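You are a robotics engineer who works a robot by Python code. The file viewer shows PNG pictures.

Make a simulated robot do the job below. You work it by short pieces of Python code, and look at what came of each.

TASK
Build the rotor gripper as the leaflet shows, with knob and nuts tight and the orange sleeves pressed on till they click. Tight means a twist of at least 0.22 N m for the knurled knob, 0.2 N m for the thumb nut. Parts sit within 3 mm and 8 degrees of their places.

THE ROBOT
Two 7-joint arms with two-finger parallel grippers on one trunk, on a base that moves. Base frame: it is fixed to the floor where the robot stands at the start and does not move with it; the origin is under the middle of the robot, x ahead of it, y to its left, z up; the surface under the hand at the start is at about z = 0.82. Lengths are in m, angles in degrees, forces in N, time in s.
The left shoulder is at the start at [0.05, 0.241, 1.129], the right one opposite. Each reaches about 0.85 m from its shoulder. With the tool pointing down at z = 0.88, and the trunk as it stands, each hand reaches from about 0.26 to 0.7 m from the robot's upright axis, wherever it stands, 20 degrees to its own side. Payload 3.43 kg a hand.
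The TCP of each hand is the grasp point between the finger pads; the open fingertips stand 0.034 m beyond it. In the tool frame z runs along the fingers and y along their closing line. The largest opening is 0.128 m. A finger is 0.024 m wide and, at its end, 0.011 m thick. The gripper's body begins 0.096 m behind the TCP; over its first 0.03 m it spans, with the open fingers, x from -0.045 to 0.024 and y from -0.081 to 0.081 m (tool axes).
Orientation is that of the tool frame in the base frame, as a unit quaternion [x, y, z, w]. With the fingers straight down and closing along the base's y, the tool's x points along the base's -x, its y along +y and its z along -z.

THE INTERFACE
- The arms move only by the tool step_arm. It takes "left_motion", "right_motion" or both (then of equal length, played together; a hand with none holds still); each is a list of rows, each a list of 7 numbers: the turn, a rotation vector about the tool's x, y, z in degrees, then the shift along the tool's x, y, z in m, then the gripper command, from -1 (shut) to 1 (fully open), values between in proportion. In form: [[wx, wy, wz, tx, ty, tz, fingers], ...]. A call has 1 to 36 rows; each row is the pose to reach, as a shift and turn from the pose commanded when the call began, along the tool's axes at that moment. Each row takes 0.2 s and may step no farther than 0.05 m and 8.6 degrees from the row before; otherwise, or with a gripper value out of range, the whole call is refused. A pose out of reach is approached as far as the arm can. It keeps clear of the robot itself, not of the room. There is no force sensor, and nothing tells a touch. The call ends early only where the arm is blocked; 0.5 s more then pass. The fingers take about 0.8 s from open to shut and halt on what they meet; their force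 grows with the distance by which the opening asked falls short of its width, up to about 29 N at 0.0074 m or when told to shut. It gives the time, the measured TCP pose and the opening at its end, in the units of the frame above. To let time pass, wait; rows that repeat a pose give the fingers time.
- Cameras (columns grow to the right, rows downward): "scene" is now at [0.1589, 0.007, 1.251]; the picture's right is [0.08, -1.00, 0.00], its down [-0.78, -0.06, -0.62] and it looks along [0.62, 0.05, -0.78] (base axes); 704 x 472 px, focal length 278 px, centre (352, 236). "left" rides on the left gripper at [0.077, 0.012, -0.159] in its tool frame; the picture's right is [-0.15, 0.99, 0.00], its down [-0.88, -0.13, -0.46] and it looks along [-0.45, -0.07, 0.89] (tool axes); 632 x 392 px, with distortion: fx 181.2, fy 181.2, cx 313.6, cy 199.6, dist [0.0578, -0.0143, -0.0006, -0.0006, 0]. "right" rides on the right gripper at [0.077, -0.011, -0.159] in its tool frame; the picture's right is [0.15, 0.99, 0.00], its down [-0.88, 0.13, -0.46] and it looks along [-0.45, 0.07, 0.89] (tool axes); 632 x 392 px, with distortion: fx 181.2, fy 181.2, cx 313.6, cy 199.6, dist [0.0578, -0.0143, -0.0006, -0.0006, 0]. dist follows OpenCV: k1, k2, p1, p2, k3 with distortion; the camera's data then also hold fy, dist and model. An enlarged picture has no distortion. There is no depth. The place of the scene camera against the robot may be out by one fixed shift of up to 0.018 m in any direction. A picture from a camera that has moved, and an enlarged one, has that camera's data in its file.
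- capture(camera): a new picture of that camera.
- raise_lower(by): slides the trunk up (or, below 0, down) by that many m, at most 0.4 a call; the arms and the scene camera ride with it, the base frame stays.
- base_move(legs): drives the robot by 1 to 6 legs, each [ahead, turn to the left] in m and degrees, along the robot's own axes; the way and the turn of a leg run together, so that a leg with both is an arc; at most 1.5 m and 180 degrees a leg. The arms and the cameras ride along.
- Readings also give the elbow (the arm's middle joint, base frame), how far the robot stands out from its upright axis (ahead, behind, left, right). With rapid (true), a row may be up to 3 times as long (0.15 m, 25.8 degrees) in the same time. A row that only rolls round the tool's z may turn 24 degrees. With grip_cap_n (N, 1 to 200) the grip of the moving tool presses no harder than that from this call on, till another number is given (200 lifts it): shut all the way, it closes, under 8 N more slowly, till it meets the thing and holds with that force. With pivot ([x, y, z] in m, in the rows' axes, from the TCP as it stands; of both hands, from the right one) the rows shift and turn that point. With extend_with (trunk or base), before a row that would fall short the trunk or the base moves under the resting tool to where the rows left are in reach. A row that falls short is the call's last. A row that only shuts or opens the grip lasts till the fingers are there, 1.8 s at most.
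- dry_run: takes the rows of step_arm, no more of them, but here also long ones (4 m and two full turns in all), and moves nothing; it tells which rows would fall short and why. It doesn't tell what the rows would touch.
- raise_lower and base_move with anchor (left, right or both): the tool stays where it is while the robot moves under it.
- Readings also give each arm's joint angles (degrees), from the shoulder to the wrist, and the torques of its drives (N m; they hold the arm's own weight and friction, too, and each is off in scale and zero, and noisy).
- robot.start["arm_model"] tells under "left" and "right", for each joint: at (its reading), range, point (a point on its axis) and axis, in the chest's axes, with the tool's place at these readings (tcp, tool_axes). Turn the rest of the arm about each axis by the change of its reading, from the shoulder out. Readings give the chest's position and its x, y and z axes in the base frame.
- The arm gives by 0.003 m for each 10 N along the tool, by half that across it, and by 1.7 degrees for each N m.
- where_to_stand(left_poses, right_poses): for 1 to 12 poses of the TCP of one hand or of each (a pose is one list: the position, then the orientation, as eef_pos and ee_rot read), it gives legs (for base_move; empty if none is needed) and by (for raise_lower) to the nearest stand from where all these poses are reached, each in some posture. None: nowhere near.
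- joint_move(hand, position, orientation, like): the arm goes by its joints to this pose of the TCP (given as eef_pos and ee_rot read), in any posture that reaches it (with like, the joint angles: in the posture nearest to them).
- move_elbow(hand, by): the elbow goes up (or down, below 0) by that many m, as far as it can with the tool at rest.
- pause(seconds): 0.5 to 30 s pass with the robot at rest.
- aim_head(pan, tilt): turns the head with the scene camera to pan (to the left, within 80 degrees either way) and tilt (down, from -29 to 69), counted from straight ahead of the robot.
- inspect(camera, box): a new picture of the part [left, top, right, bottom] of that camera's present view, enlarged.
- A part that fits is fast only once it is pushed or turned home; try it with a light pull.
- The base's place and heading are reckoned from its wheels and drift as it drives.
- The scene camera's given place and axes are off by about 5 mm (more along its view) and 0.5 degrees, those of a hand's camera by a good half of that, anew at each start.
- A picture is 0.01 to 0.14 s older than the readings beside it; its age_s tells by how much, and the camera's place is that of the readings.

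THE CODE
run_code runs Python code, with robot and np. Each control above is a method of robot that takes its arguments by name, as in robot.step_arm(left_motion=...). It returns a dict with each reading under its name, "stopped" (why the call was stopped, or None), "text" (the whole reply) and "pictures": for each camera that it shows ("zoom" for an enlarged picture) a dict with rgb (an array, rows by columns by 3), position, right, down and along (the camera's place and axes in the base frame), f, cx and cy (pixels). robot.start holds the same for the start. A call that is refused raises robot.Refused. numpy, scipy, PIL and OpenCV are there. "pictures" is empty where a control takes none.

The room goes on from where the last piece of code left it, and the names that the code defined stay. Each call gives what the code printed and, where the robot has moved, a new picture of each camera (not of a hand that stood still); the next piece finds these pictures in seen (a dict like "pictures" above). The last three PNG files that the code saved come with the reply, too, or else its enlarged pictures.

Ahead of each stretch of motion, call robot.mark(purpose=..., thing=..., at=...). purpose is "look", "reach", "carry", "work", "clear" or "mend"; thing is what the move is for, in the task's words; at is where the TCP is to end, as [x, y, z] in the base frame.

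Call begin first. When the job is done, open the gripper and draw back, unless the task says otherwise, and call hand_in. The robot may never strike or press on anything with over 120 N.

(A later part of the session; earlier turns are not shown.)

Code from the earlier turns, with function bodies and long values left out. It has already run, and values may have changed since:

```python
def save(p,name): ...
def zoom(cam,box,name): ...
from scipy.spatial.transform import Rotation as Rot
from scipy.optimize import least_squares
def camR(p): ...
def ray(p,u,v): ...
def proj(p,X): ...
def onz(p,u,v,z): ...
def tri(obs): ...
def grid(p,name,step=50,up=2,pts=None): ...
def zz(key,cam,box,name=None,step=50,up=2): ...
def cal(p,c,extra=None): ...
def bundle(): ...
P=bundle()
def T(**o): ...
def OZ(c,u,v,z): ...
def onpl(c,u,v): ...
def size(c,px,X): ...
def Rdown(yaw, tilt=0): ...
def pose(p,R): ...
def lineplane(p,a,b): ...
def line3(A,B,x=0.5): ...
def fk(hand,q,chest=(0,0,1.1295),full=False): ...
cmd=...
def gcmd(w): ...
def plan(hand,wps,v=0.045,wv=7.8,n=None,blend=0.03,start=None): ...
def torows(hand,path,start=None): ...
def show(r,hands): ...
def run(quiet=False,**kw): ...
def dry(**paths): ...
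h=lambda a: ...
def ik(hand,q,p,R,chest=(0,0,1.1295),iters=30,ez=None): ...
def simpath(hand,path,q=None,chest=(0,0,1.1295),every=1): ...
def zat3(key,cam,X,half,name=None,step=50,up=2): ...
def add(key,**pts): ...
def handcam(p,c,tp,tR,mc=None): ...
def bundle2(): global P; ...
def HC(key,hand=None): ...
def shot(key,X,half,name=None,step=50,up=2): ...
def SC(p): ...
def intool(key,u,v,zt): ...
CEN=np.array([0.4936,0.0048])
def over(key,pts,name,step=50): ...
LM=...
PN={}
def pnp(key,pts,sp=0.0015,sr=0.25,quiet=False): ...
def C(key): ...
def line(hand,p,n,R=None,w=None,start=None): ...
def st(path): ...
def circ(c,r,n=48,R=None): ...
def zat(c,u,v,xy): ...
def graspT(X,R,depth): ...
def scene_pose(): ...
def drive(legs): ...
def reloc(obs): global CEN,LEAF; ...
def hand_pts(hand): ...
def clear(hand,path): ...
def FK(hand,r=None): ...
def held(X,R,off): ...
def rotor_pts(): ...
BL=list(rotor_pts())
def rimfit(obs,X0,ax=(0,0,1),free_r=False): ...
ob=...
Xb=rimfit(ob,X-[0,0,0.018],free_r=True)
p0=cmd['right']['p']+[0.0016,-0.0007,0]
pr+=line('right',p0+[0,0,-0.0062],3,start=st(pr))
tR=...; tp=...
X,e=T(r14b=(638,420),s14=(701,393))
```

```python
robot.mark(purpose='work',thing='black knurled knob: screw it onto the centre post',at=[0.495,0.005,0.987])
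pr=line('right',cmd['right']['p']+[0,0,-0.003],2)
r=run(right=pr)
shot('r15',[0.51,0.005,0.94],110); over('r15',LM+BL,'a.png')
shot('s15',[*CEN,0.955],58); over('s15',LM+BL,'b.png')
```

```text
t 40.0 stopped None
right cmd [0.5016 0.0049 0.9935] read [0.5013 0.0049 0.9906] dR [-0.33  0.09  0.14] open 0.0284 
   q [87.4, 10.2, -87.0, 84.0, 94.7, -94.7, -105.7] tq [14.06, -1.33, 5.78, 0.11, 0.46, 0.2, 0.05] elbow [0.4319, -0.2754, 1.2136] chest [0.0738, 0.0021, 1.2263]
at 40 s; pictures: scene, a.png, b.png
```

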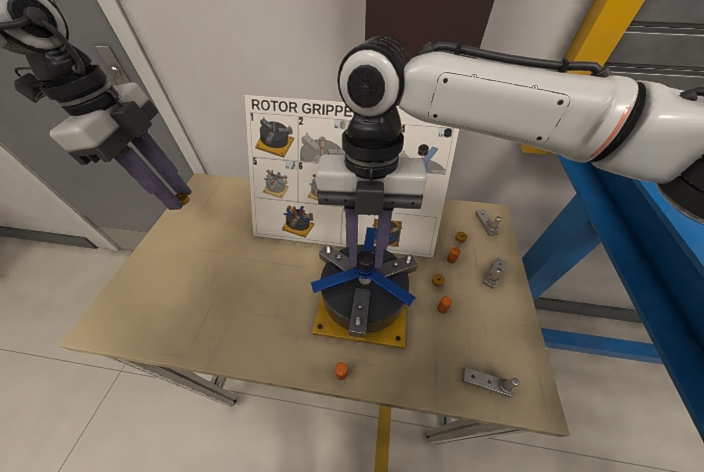

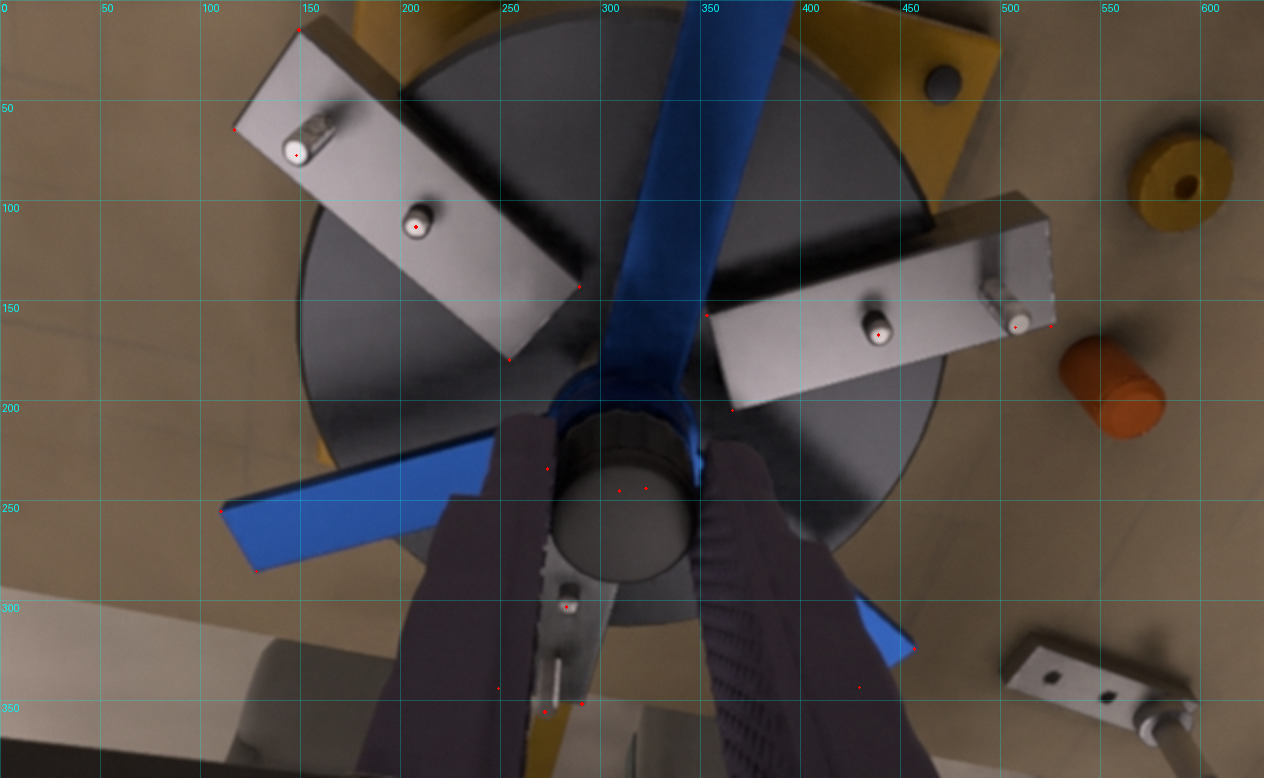

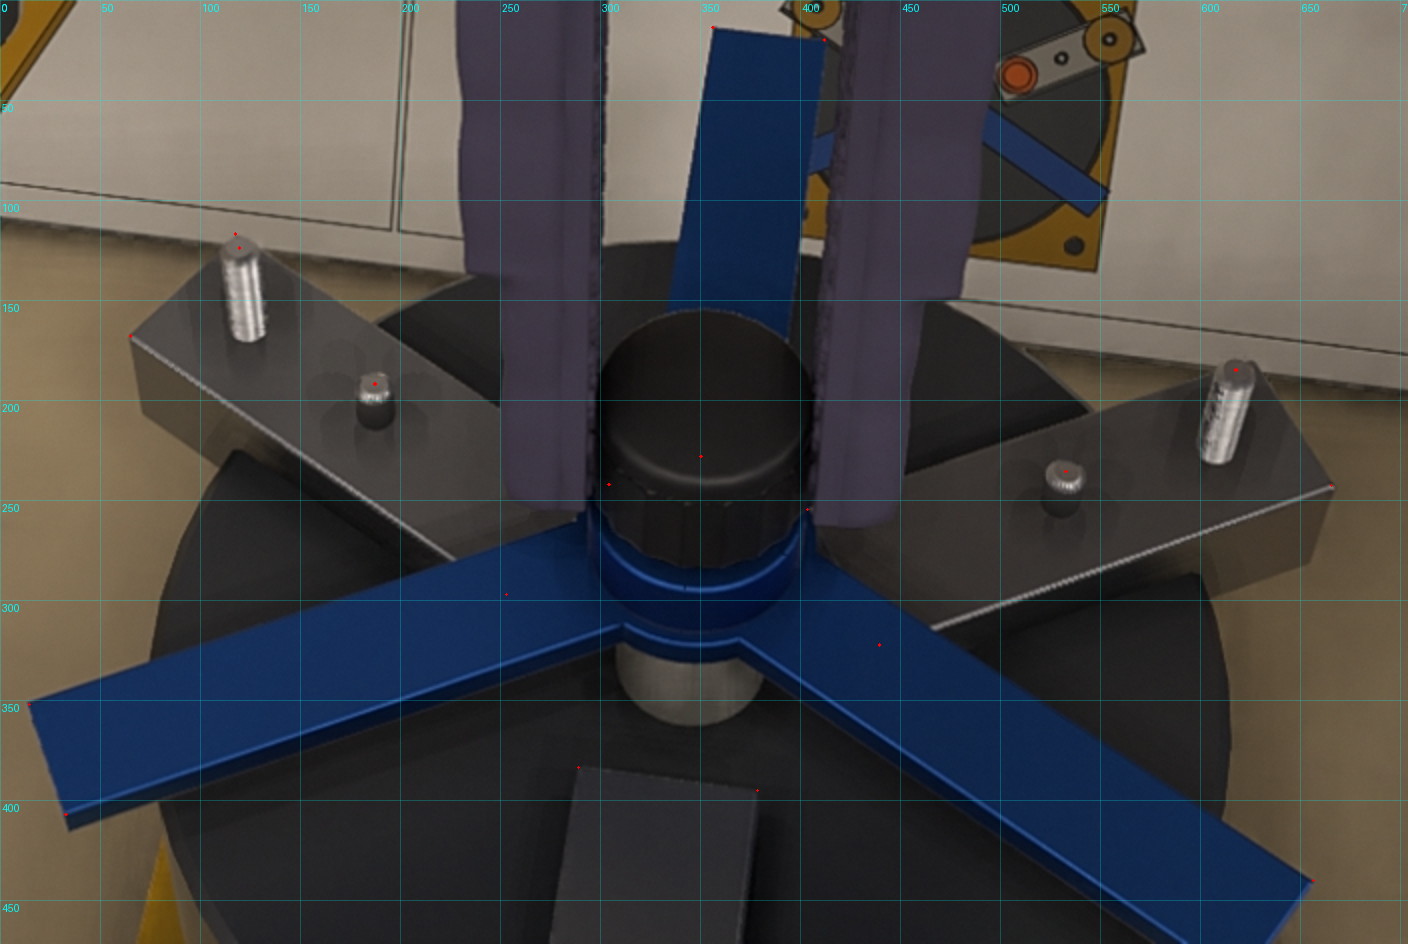

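```python
def twist(hand,deg,dz,axis_xy,step=8.3,start=None,w=None,ease=True):
    c=start or cmd[hand]; n=int(np.ceil(abs(deg)/step))+(2 if ease else 0)
    v=np.ones(n)
    if ease and n>3: v[0]=0.4; v[1]=0.8; v[-1]=0.35; v[-2]=0.7
    fs=np.cumsum(v)/v.sum(); a0=np.r_[axis_xy,0]; out=[]
    for f in fs:
        Rz=Rot.from_euler('z',-deg*f,degrees=True); out.append((Rz.apply(c['p']-a0)+a0+[0,0,-dz*f],Rz*c['R'],c['w'] if w is None else w))
    return out
KB=np.array([0.0001,0.0001,0.0386]); AX=(cmd['right']['p']+cmd['right']['R'].apply(KB))[:2]+[0,0.0002]; print(AX)
pr=twist('right',265,0.0009,AX); print(len(pr),clear('right',pr)); d=dry(right=pr); assert 'every row is in reach' in d['text']
r=run(right=pr); print([l for l in r['text'].split('\n') if 'allow' in l])
shot('r16',[*CEN,0.94],110); over('r16',LM+BL,'a.png')
shot('s16',[*CEN,0.955],58); over('s16',LM+BL,'b.png')
shot('r16b',[*CEN,0.97],53); over('r16b',LM,'c.png')
```

```text
[0.4963 0.005 ]
34 (np.float64(0.131), np.float64(0.254))
every row is in reach
t 47.0 stopped None
right cmd [0.4959 0.0103 0.9926] read [0.495  0.0104 0.9898] dR [ 0.21 -0.11  0.19] open 0.0284 
   q [88.8, 5.6, -88.2, 87.9, 87.1, -99.5, 167.3] tq [13.72, -1.03, 5.39, -0.24, 0.09, -0.18, 0.15] elbow [0.4329, -0.2527, 1.2159] chest [0.0732, 0.0021, 1.2212]
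["right joints allow a turn about the tool's z of: [0.0, -330.0]"]
at 47 s; pictures: scene, right, a.png, b.png, c.png
```

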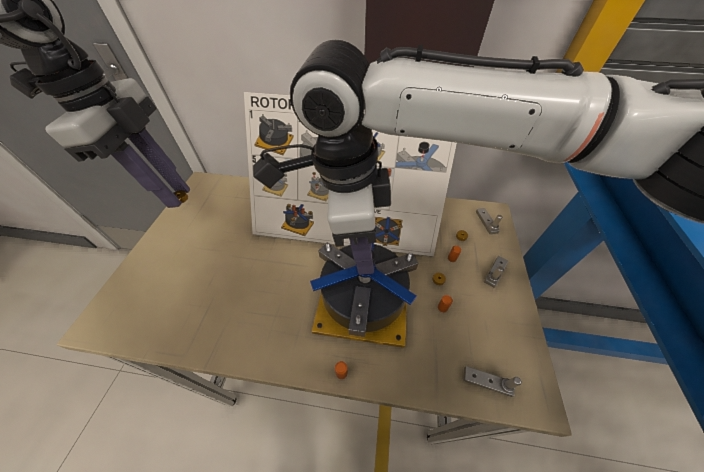

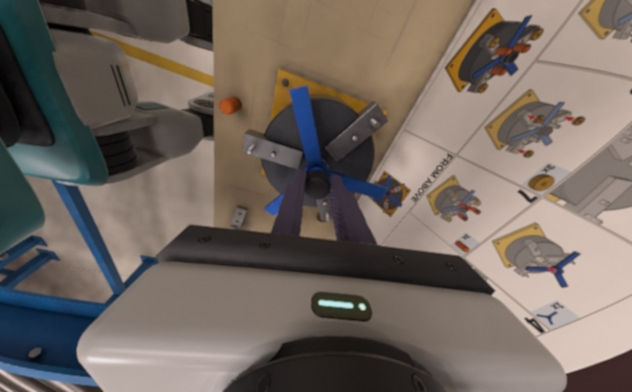

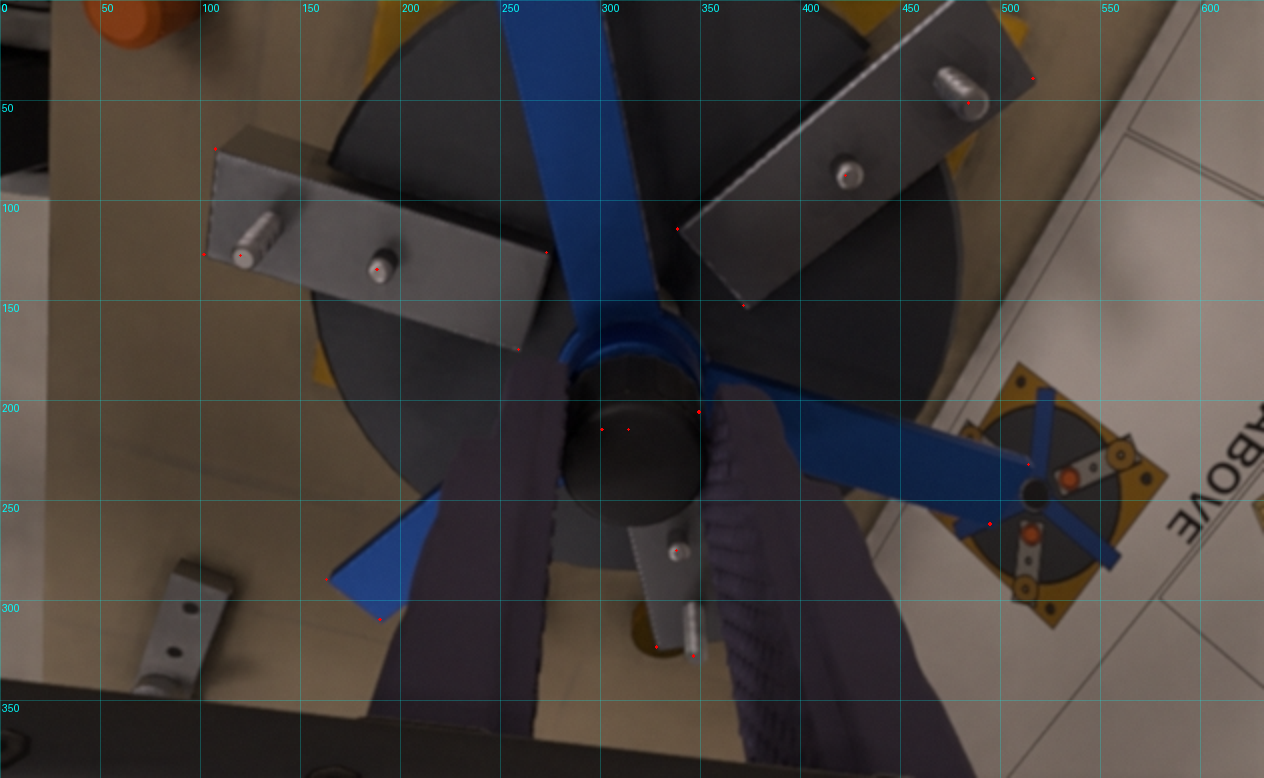

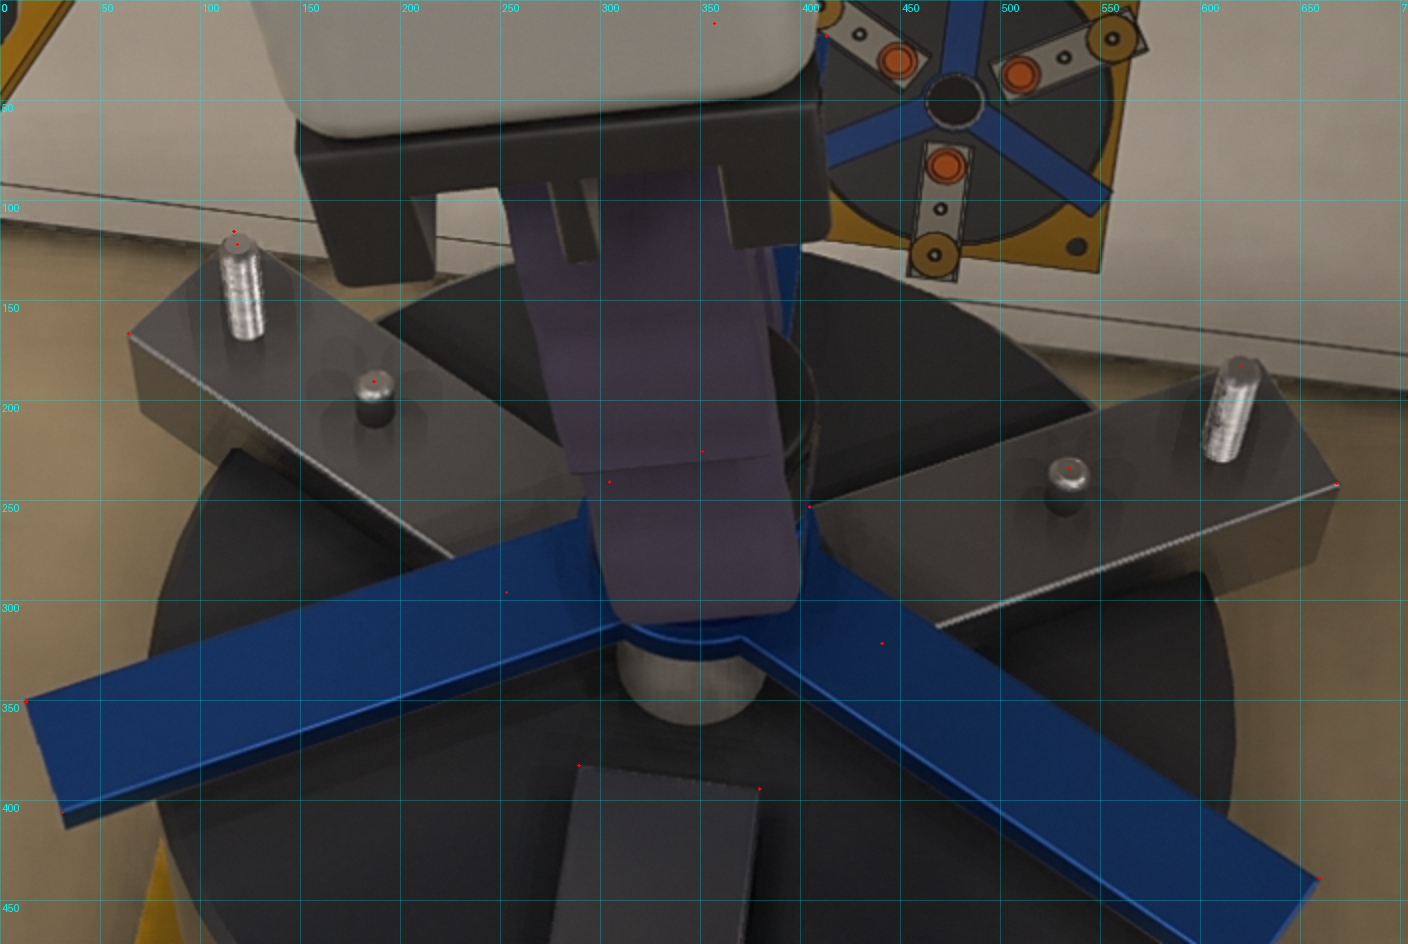

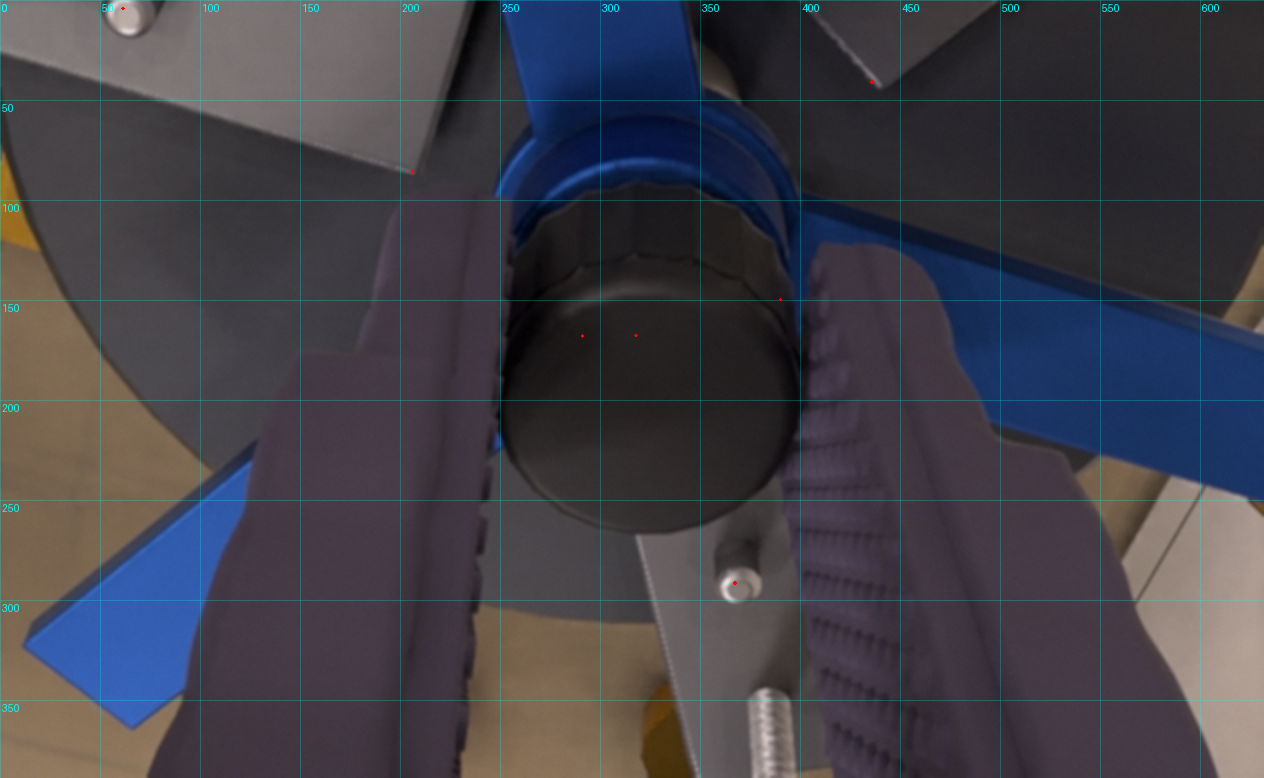

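```python
tp,tR=pnp('r16',dict(F_oL=(218,151),F_oR=(207,256),F_iL=(549,255),F_iR=(521,350),F_stud=(244,258),F_pin=(379,272),L_in=(681,231),L_if=(748,308),L_pin=(850,176),L_stud=(974,105),L_of=(1036,81),R_pin=(680,552),R_on=(658,649)),sp=0.003,sr=0.4)
PN['r16b']=PN['r16']; print('knob bottom',tp+tR.apply(KB))
OC={'right':np.array([-0.0008,0.0005,-0.0023]),'left':np.zeros(3)}
def rewind(hand,yaw0,tilt0,yaw1,p1,w,step=22):
    c=cmd[hand]; n=int(np.ceil(abs(yaw1-yaw0)/step))+1; v=np.ones(n); v[0]=0.5; v[-1]=0.5; fs=np.cumsum(v)/v.sum()
    tip0=c['p']+c['R'].apply([0,0,0.03]); tip1=np.array(p1)+[0,0,-0.03]; out=[(c['p'],c['R'],w)]
    for f in fs:
        g=min(1,f*2); R=Rot.from_euler('z',(yaw1-yaw0)*f,degrees=True)*Rdown(yaw0,tilt0*(1-g))
        out.append((tip0+(tip1-tip0)*g-R.apply([0,0,0.03]),R,w))
    return out
p1=np.array([*CEN,0.9536+0.003+0.034])-OC['right']; p1[0]-=0.0001
pr=rewind('right',-85,8,235,p1,0.042); print(len(pr)); d=dry(right=pr); assert 'every row is in reach' in d['text']
r=run(right=pr,rapid=True); print([l for l in r['text'].split('\n') if 'allow' in l])
shot('r17',[*CEN,0.93],110); over('r17',LM+BL,'a.png')
shot('s17',[*CEN,0.955],58); over('s17',LM+BL,'b.png')
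shot('r17b',[*CEN,0.965],53); over('r17b',LM,'c.png')
```

```text
r16 tool off cmd mm [-1.06 -0.   -0.49] deg [ 0.07 -0.18  0.05] res [-0.0, -0.0, -0.0, 0.0, 1.0, -0.0, 1.0, 1.0, -0.0, -0.0, 1.0, -0.0, -0.0, -0.0, -1.0, -1.0, -0.0, 1.0, -1.0, 0.0, 1.0, -1.0, -1.0, 1.0, 1.0, -0.0]
knob bottom [0.4956 0.0051 0.9538]
17
every row is in reach
t 51.3 stopped None
right cmd [0.4961 0.0049 0.9929] read [0.4959 0.005  0.9888] dR [-0.05 -0.15  0.08] open 0.0419 
   q [89.2, 12.3, -88.2, 93.5, 89.3, -91.8, -153.9] tq [14.94, -0.09, 6.57, 0.01, 0.04, 0.02, 0.09] elbow [0.4289, -0.286, 1.2138] chest [0.0717, 0.0016, 1.2194]
["right joints allow a turn about the tool's z of: [320.0, -10.0]"]
at 51 s; pictures: scene, right, a.png, b.png, c.png
```

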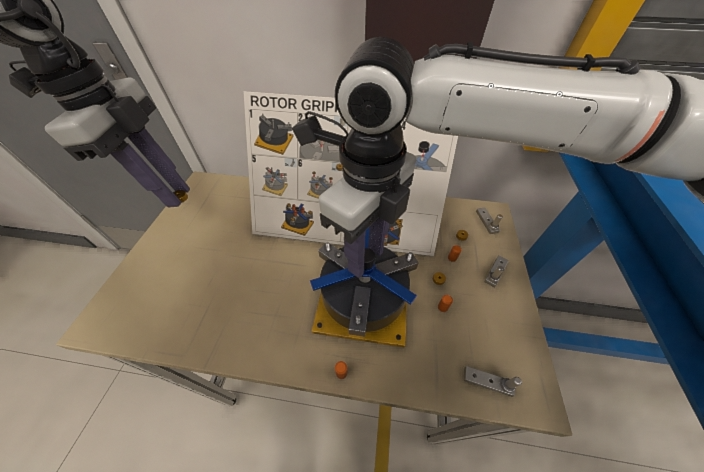

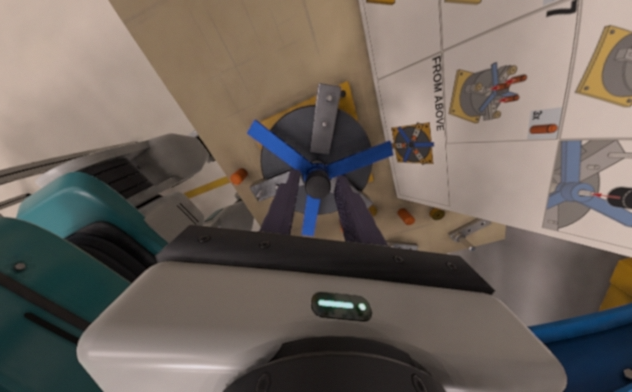

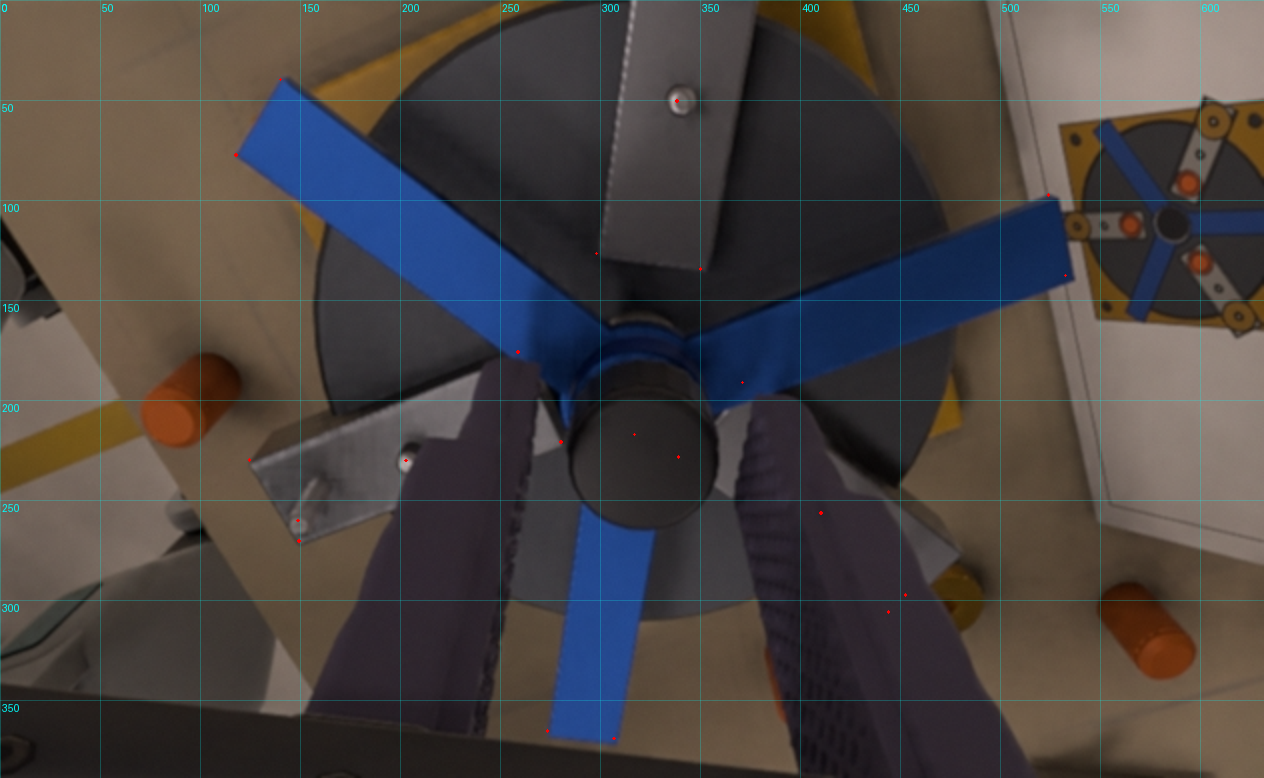

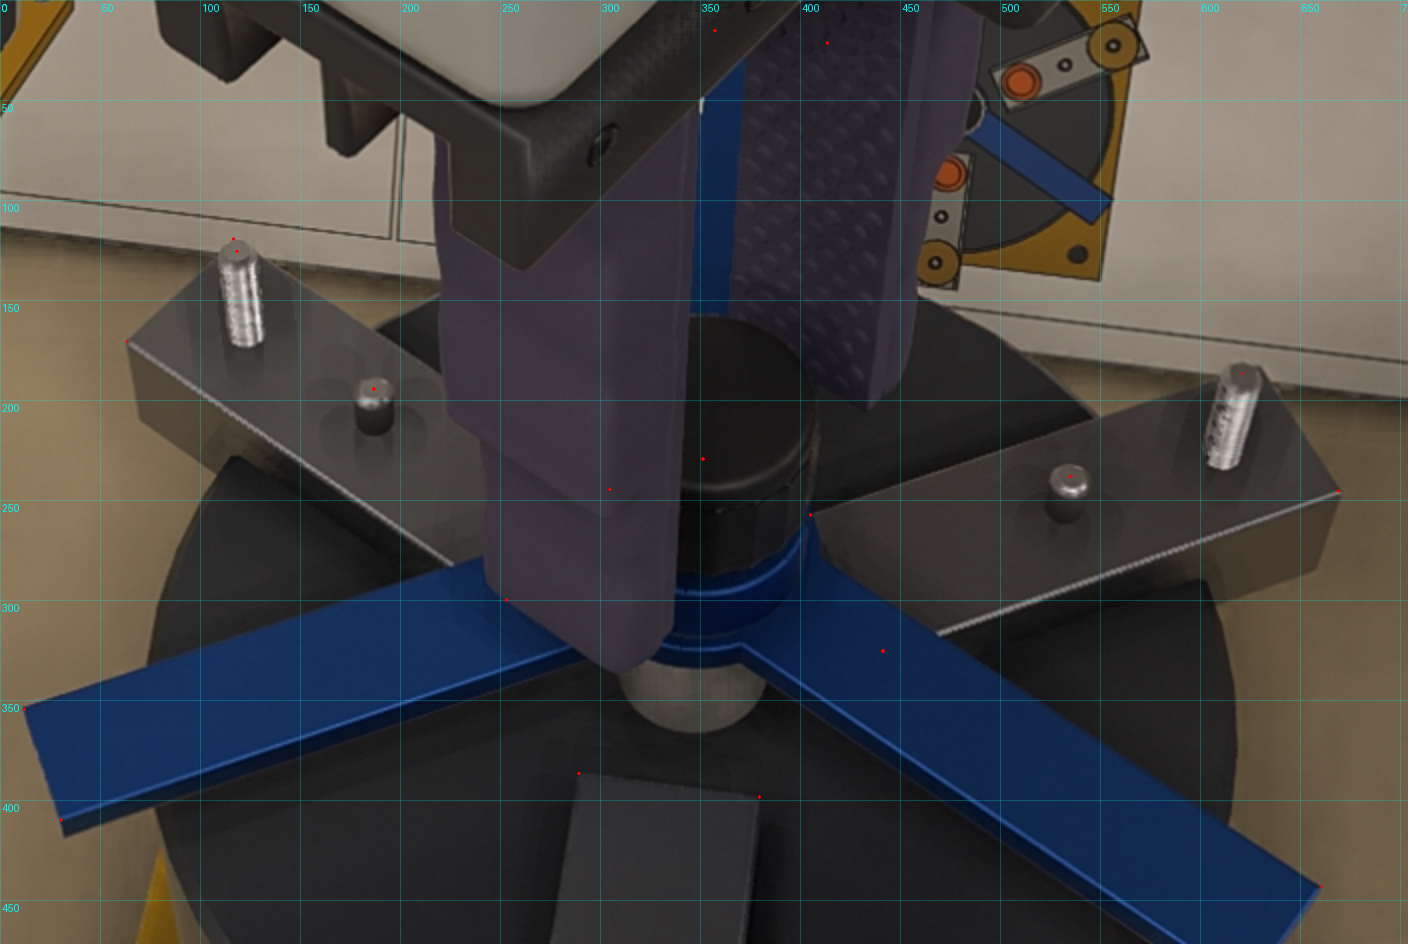

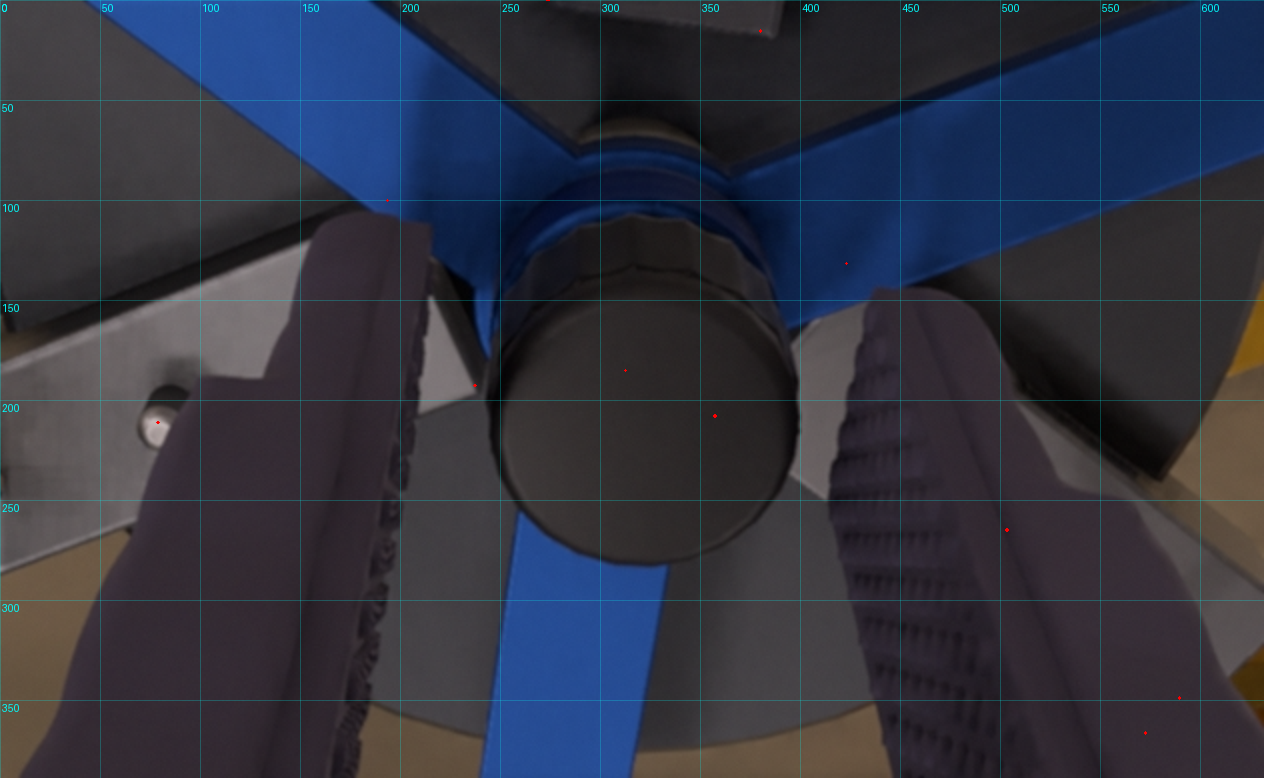

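```python
def auto(key,uvs,names=None,**kw):
    names=names or (LM+BL+['scrL','scrR']); pr_=proj(HC(key),np.array([P[k] for k in names]))*2
    d={names[int(np.argmin(np.linalg.norm(pr_-uv,axis=1)))]:uv for uv in uvs}; print(list(d))
    kw.setdefault('sp',0.003); kw.setdefault('sr',0.4); return pnp(key,d,**kw)
tp,tR=auto('r17',[(682,101),(600,255),(710,270),(283,78),(237,155),(1057,199),(1074,280),(547,737),(616,745),(250,463),(300,545),(562,445),(298,525)])
PN['r17b']=PN['r17']
X,e=T(r17b=(646,426),s17=(710,405)); print(X,e,'in tool',tR.inv().apply(X-tp),'tool',tp)
```

```text
['L_pin', 'L_in', 'L_if', 'bl_am', 'bl_ap', 'bl_cp', 'bl_cm', 'bl_bm', 'bl_bp', 'F_oL', 'F_oR', 'F_iR', 'F_stud']
r17 tool off cmd mm [-0.77  0.12 -2.43] deg [ 0.18 -0.03  0.19] res [0.0, 1.0, 0.0, 1.0, -5.0, 1.0, -1.0, 0.0, 0.0, -0.0, 1.0, -1.0, -0.0, -0.0, 2.0, -0.0, -0.0, -0.0, -1.0, -0.0, -1.0, -1.0, 2.0, 1.0, -0.0, -1.0]
[0.4959 0.0049 0.971 ] [0.02, 0.02] in tool [0.0002 0.0006 0.0195] tool [0.4953 0.005  0.9905]
at 51 s; pictures: none, as the robot has not moved
```

```python
def stroke(hand,deg,dz,cap,step=22.5,quiet=False):
    c=cmd[hand]; pr=[(c['p'],c['R'],0.0)]; pr+=twist(hand,deg,dz,c['p'][:2],step=step,start=st(pr))
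    try: r=run(**{hand:pr},grip_cap_n=cap,quiet=quiet)
    except robot.Refused as e:
        print('refused:',e); r=run(**{hand:pr},grip_cap_n=cap,rapid=True,quiet=quiet)
    return r
r=stroke('right',315,0.0012,16)
shot('s18',[*CEN,0.955],58); over('s18',LM+BL,'b.png')
shot('r18b',[*CEN,0.965],53); over('r18b',LM,'c.png')
```

```text
t 56.5 stopped None
right cmd [0.4961 0.0049 0.9917] read [0.4967 0.0048 0.9873] dR [0.24 0.1  0.02] open 0.0289 
   q [87.8, 12.4, -87.3, 93.3, 88.2, -92.4, 160.9] tq [17.83, -0.4, 8.06, 0.37, 0.09, -0.15, 0.15] elbow [0.4309, -0.2833, 1.2118] chest [0.0745, 0.0016, 1.2232]
at 57 s; pictures: scene, right, b.png, c.png
```

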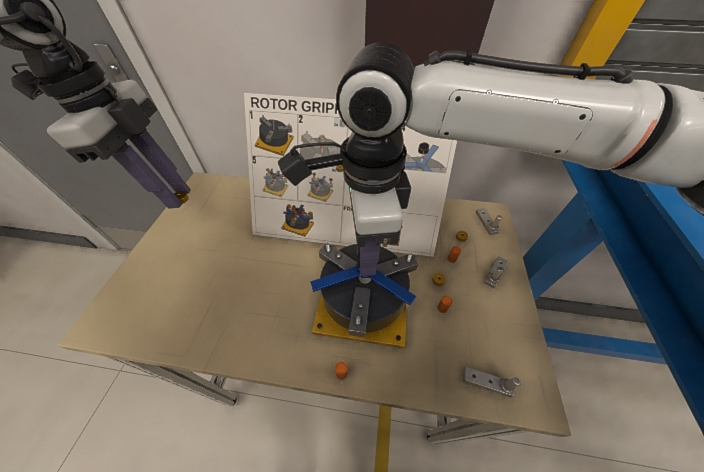

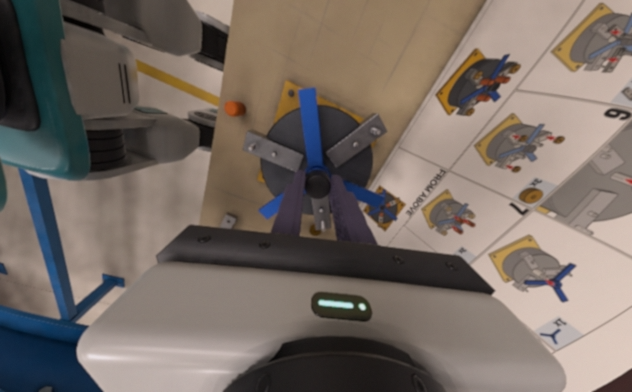

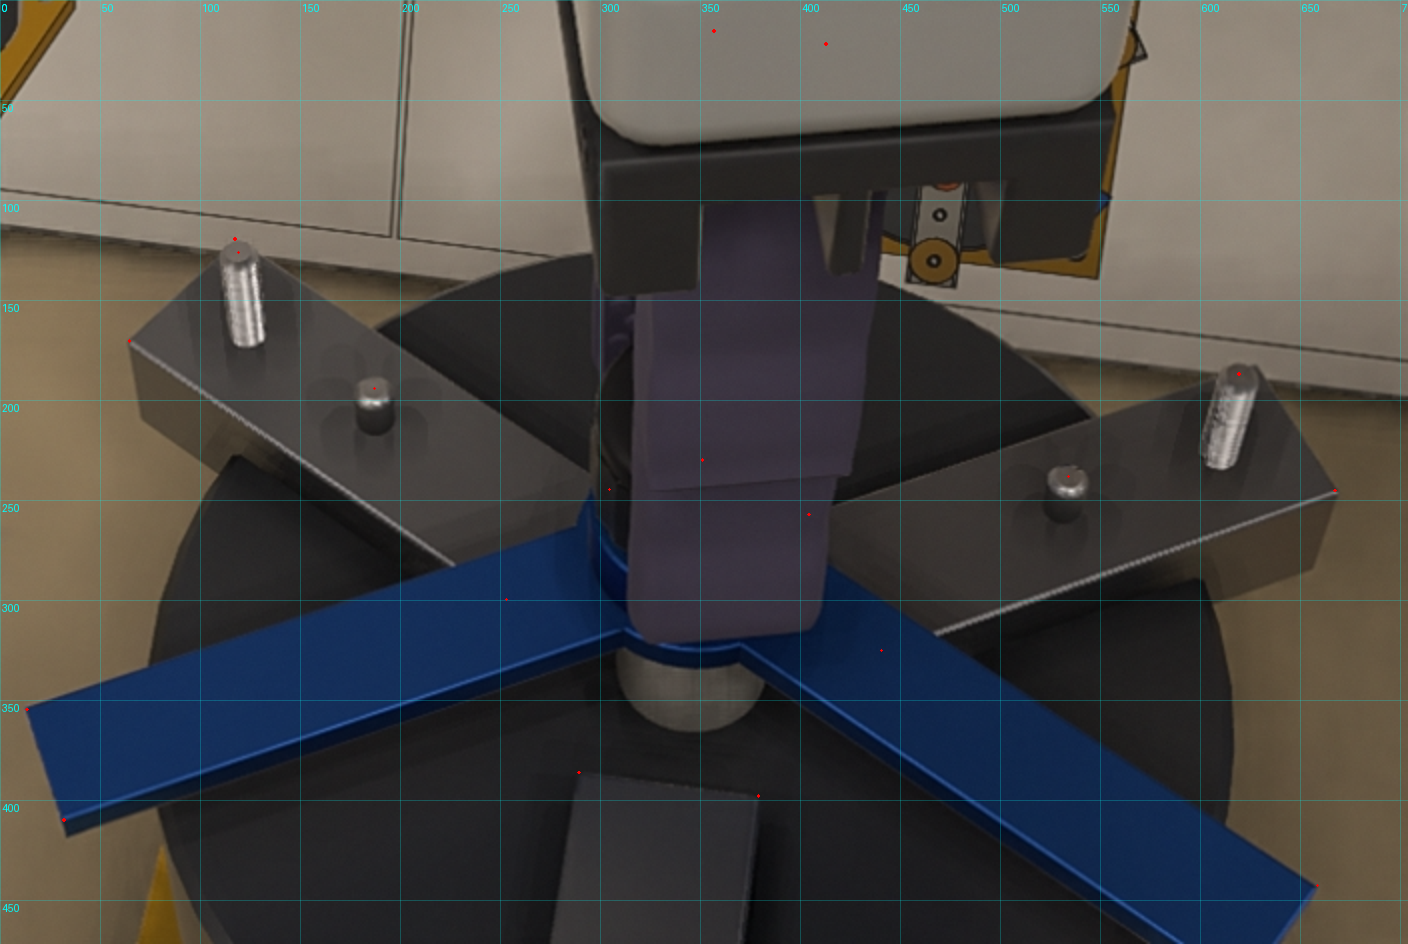

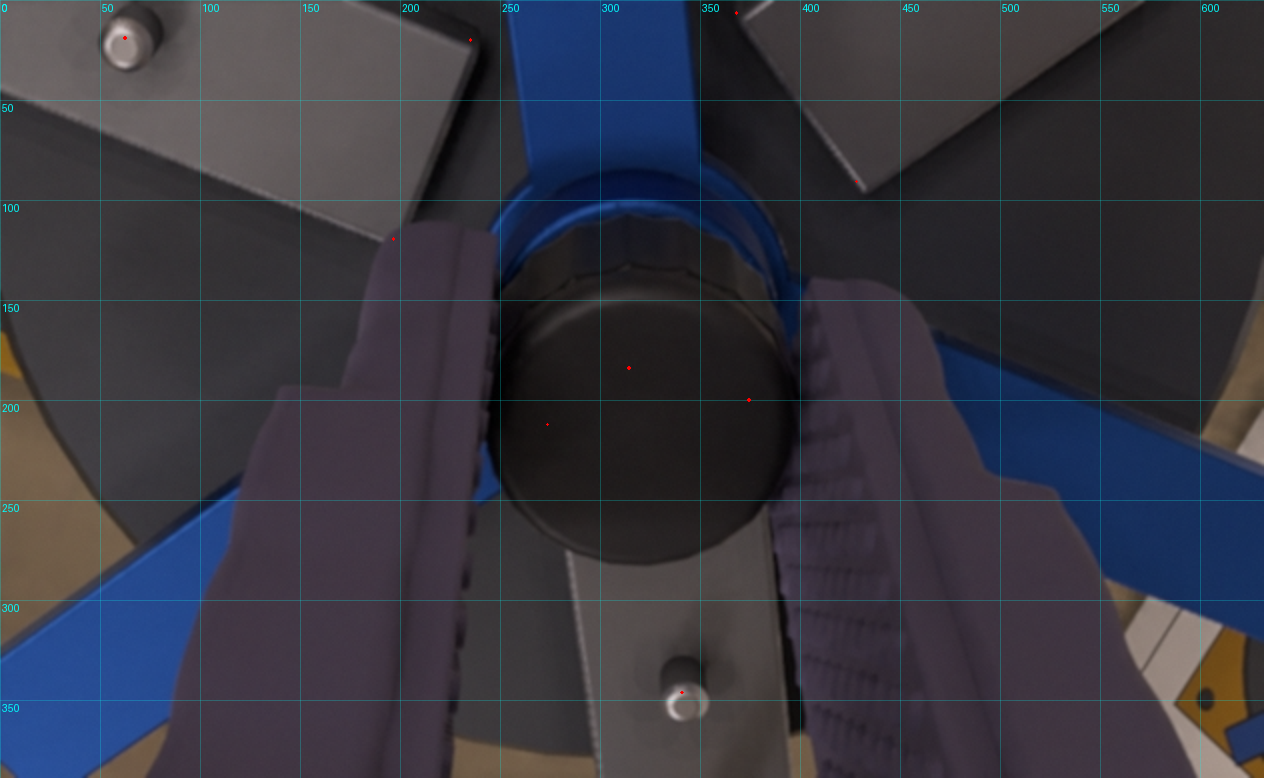

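```python
shot('r18',[*CEN,0.92],120); over('r18',LM+BL,'a.png')
```

```text
at 57 s; pictures: a.png
```

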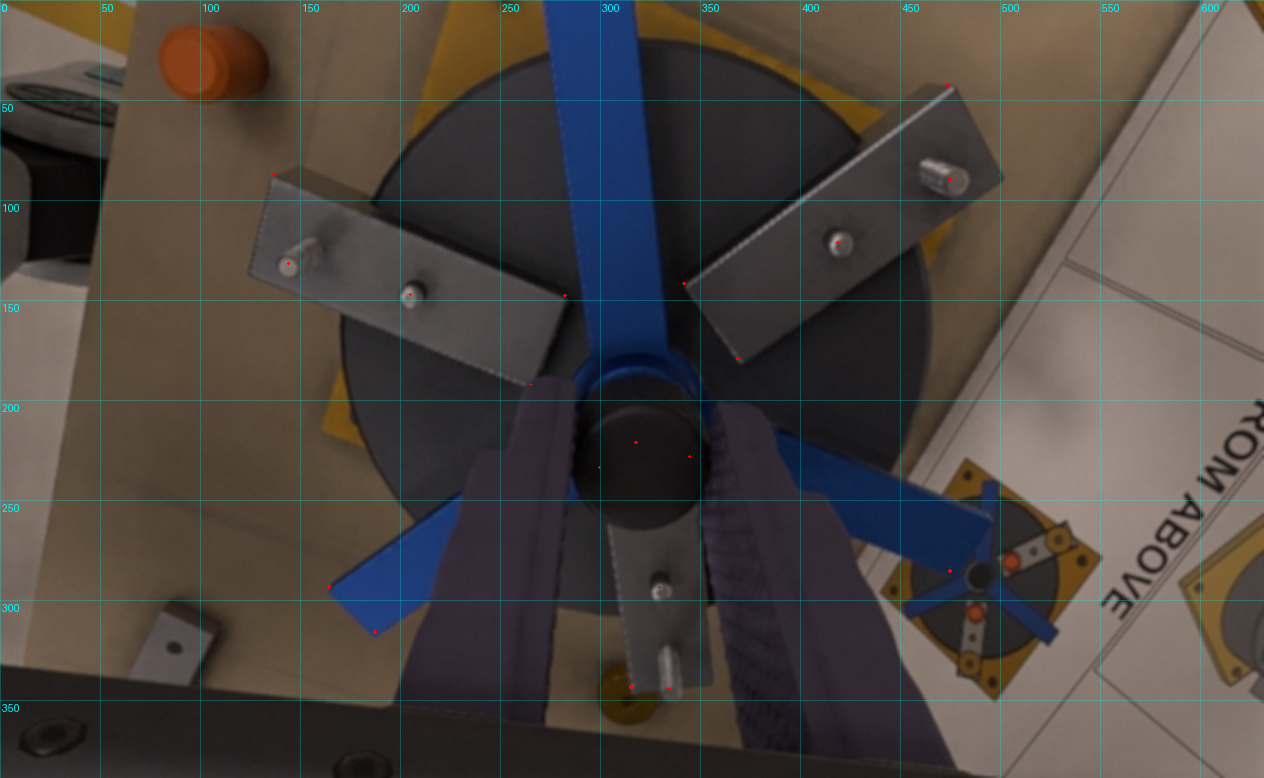

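```python
tp,tR=auto('r18',[(274,179),(248,273),(567,299),(288,268),(410,297),(686,287),(741,362),(841,244),(954,181),(954,89),(1003,180),(661,593),(632,693),(328,591),(374,636)])
PN['r18b']=PN['r18']; print(tp,'knob top',tp+tR.apply(intool('r18b',640,426,0.0195)),intool('r18b',640,426,0.0195))
```

```text
['F_oL', 'F_oR', 'F_iL', 'F_stud', 'F_pin', 'L_in', 'L_if', 'L_pin', 'L_stud', 'L_on', 'L_of', 'R_pin', 'R_on', 'bl_bm', 'bl_bp']
r18 tool off cmd mm [-0.29 -0.01 -2.01] deg [0.18 0.16 0.09] res [-0.0, -3.0, 1.0, 1.0, -1.0, -0.0, 0.0, -2.0, 1.0, 1.0, 0.0, -0.0, -1.0, 1.0, -0.0, 2.0, 0.0, 2.0, -1.0, -1.0, 1.0, -1.0, -0.0, -0.0, -0.0, -1.0, -0.0, 1.0, 0.0, 1.0]
[0.4958 0.0048 0.9897] knob top [0.4958 0.005  0.9702] [0.0001 0.     0.0195]
at 57 s; pictures: none, as the robot has not moved
```

```python
def cycle(hand,deg,dz,cap,wopen,back=None,step=23,quiet=False,dp=(0,0,0)):
    c=cmd[hand]; back=deg if back is None else back
    pr=[(c['p'],c['R'],wopen)]; b=twist(hand,-back,0,c['p'][:2],step=step,start=st(pr))
    pr+=[(p+np.array(dp)*min(1,(i+1)/4),R,w) for i,(p,R,w) in enumerate(b)]
    pr+=[(pr[-1][0],pr[-1][1],0.0)]; pr+=twist(hand,deg,dz,pr[-1][0][:2],step=step,start=st(pr))
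    assert len(pr)<=36,len(pr)
    return run(**{hand:pr},grip_cap_n=cap,quiet=quiet)
for i in range(2):
    r=cycle('right',315,0.0011,16,0.040)
    shot('r19b',[*CEN,0.965],53); over('r19b',LM,'ab'[i]+'.png')
    if r['stopped'] or r['right_joint torques'][6]>0.3: break
```

```text
t 65.8 stopped None
right cmd [0.4961 0.0049 0.9906] read [0.4966 0.0052 0.9874] dR [ 0.26 -0.22 -0.07] open 0.0289 
   q [87.2, 12.2, -86.6, 93.2, 87.5, -93.1, 160.8] tq [13.98, -1.19, 5.79, 0.04, 0.0, 0.19, 0.01] elbow [0.4285, -0.2863, 1.2089] chest [0.0717, 0.0017, 1.2231]
t 74.6 stopped None
right cmd [0.4961 0.0049 0.9895] read [0.4966 0.0047 0.9841] dR [ 0.16  0.01 -0.07] open 0.0289 
   q [87.3, 12.4, -87.1, 93.4, 87.7, -92.5, 160.8] tq [14.91, 0.76, 6.13, 0.05, 0.04, -0.49, 0.05] elbow [0.4294, -0.2876, 1.2113] chest [0.0718, 0.0021, 1.2226]
at 75 s; pictures: scene, a.png, b.png
```

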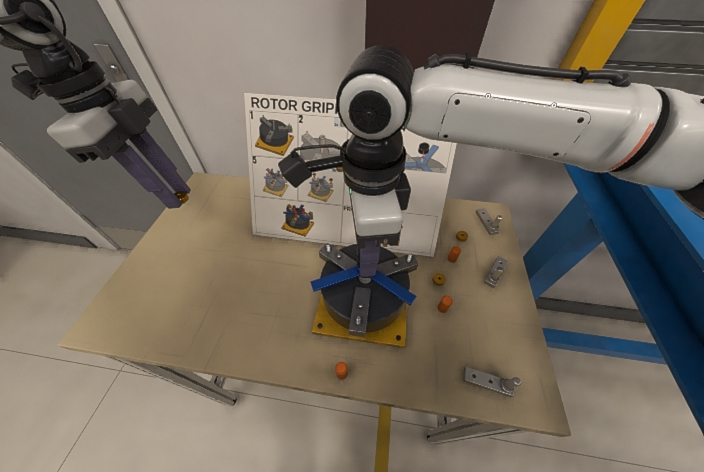

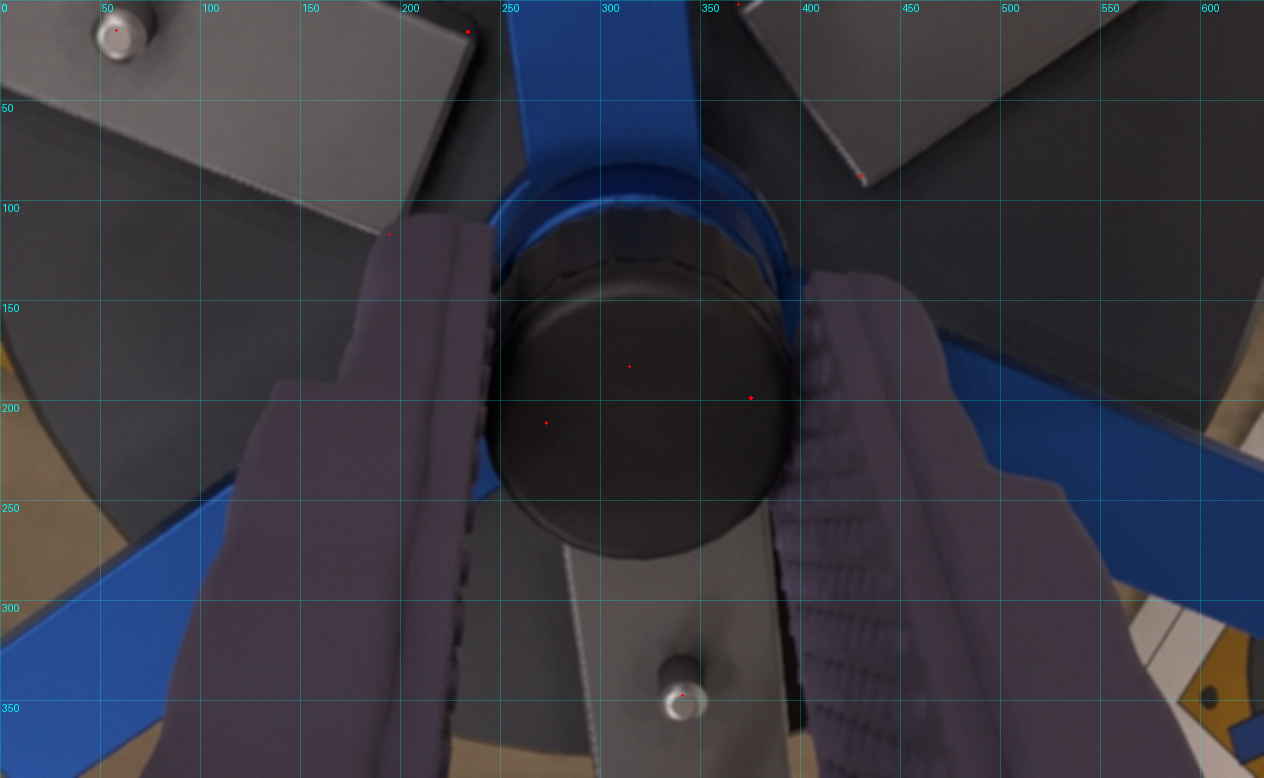

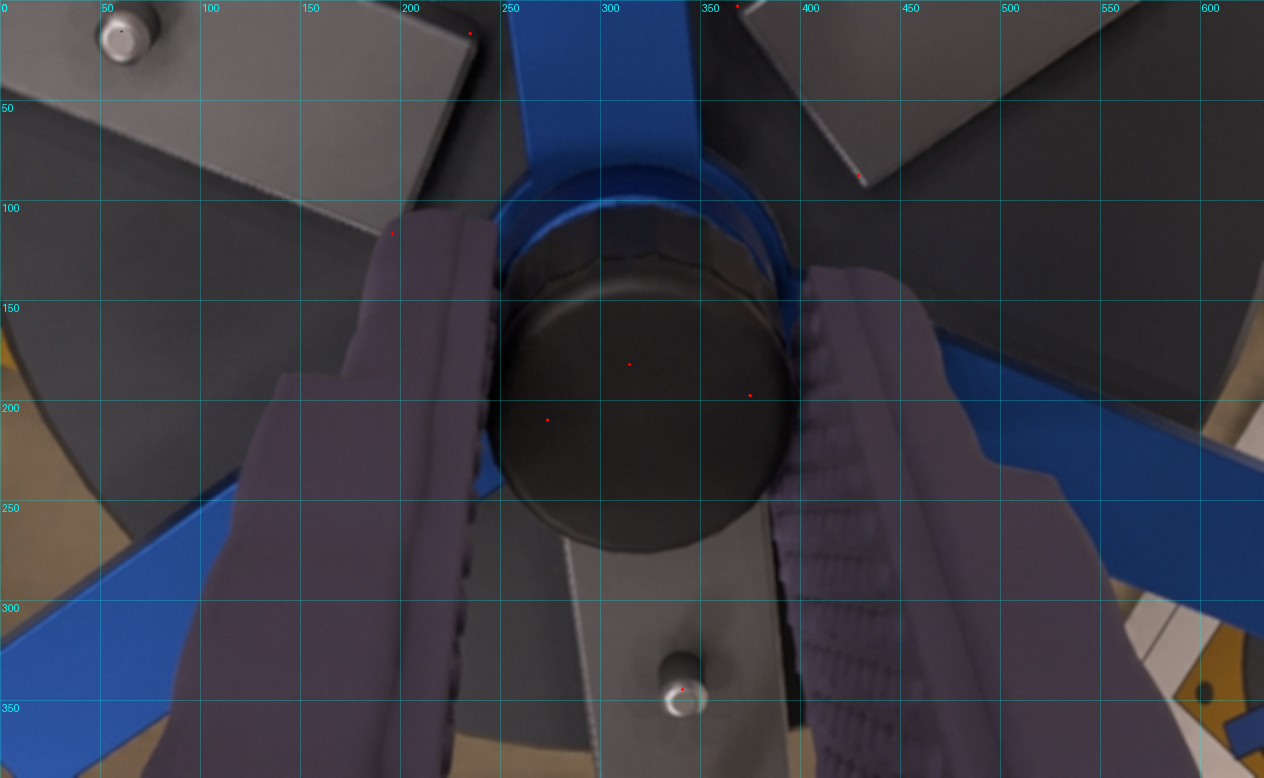

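```python
r=cycle('right',315,0.001,16,0.040)
shot('r20b',[*CEN,0.965],53); over('r20b',LM,'a.png')
```

```text
t 83.3 stopped None
right cmd [0.4961 0.0049 0.9885] read [0.4956 0.004  0.9856] dR [ 0.16  0.01 -0.14] open 0.0291 
   q [88.2, 12.4, -87.5, 93.4, 88.5, -92.3, 160.7] tq [14.94, -0.41, 6.43, -0.06, -0.13, 0.02, 0.36] elbow [0.4294, -0.2876, 1.2113] chest [0.0723, 0.0008, 1.2179]
at 83 s; pictures: scene, a.png
```

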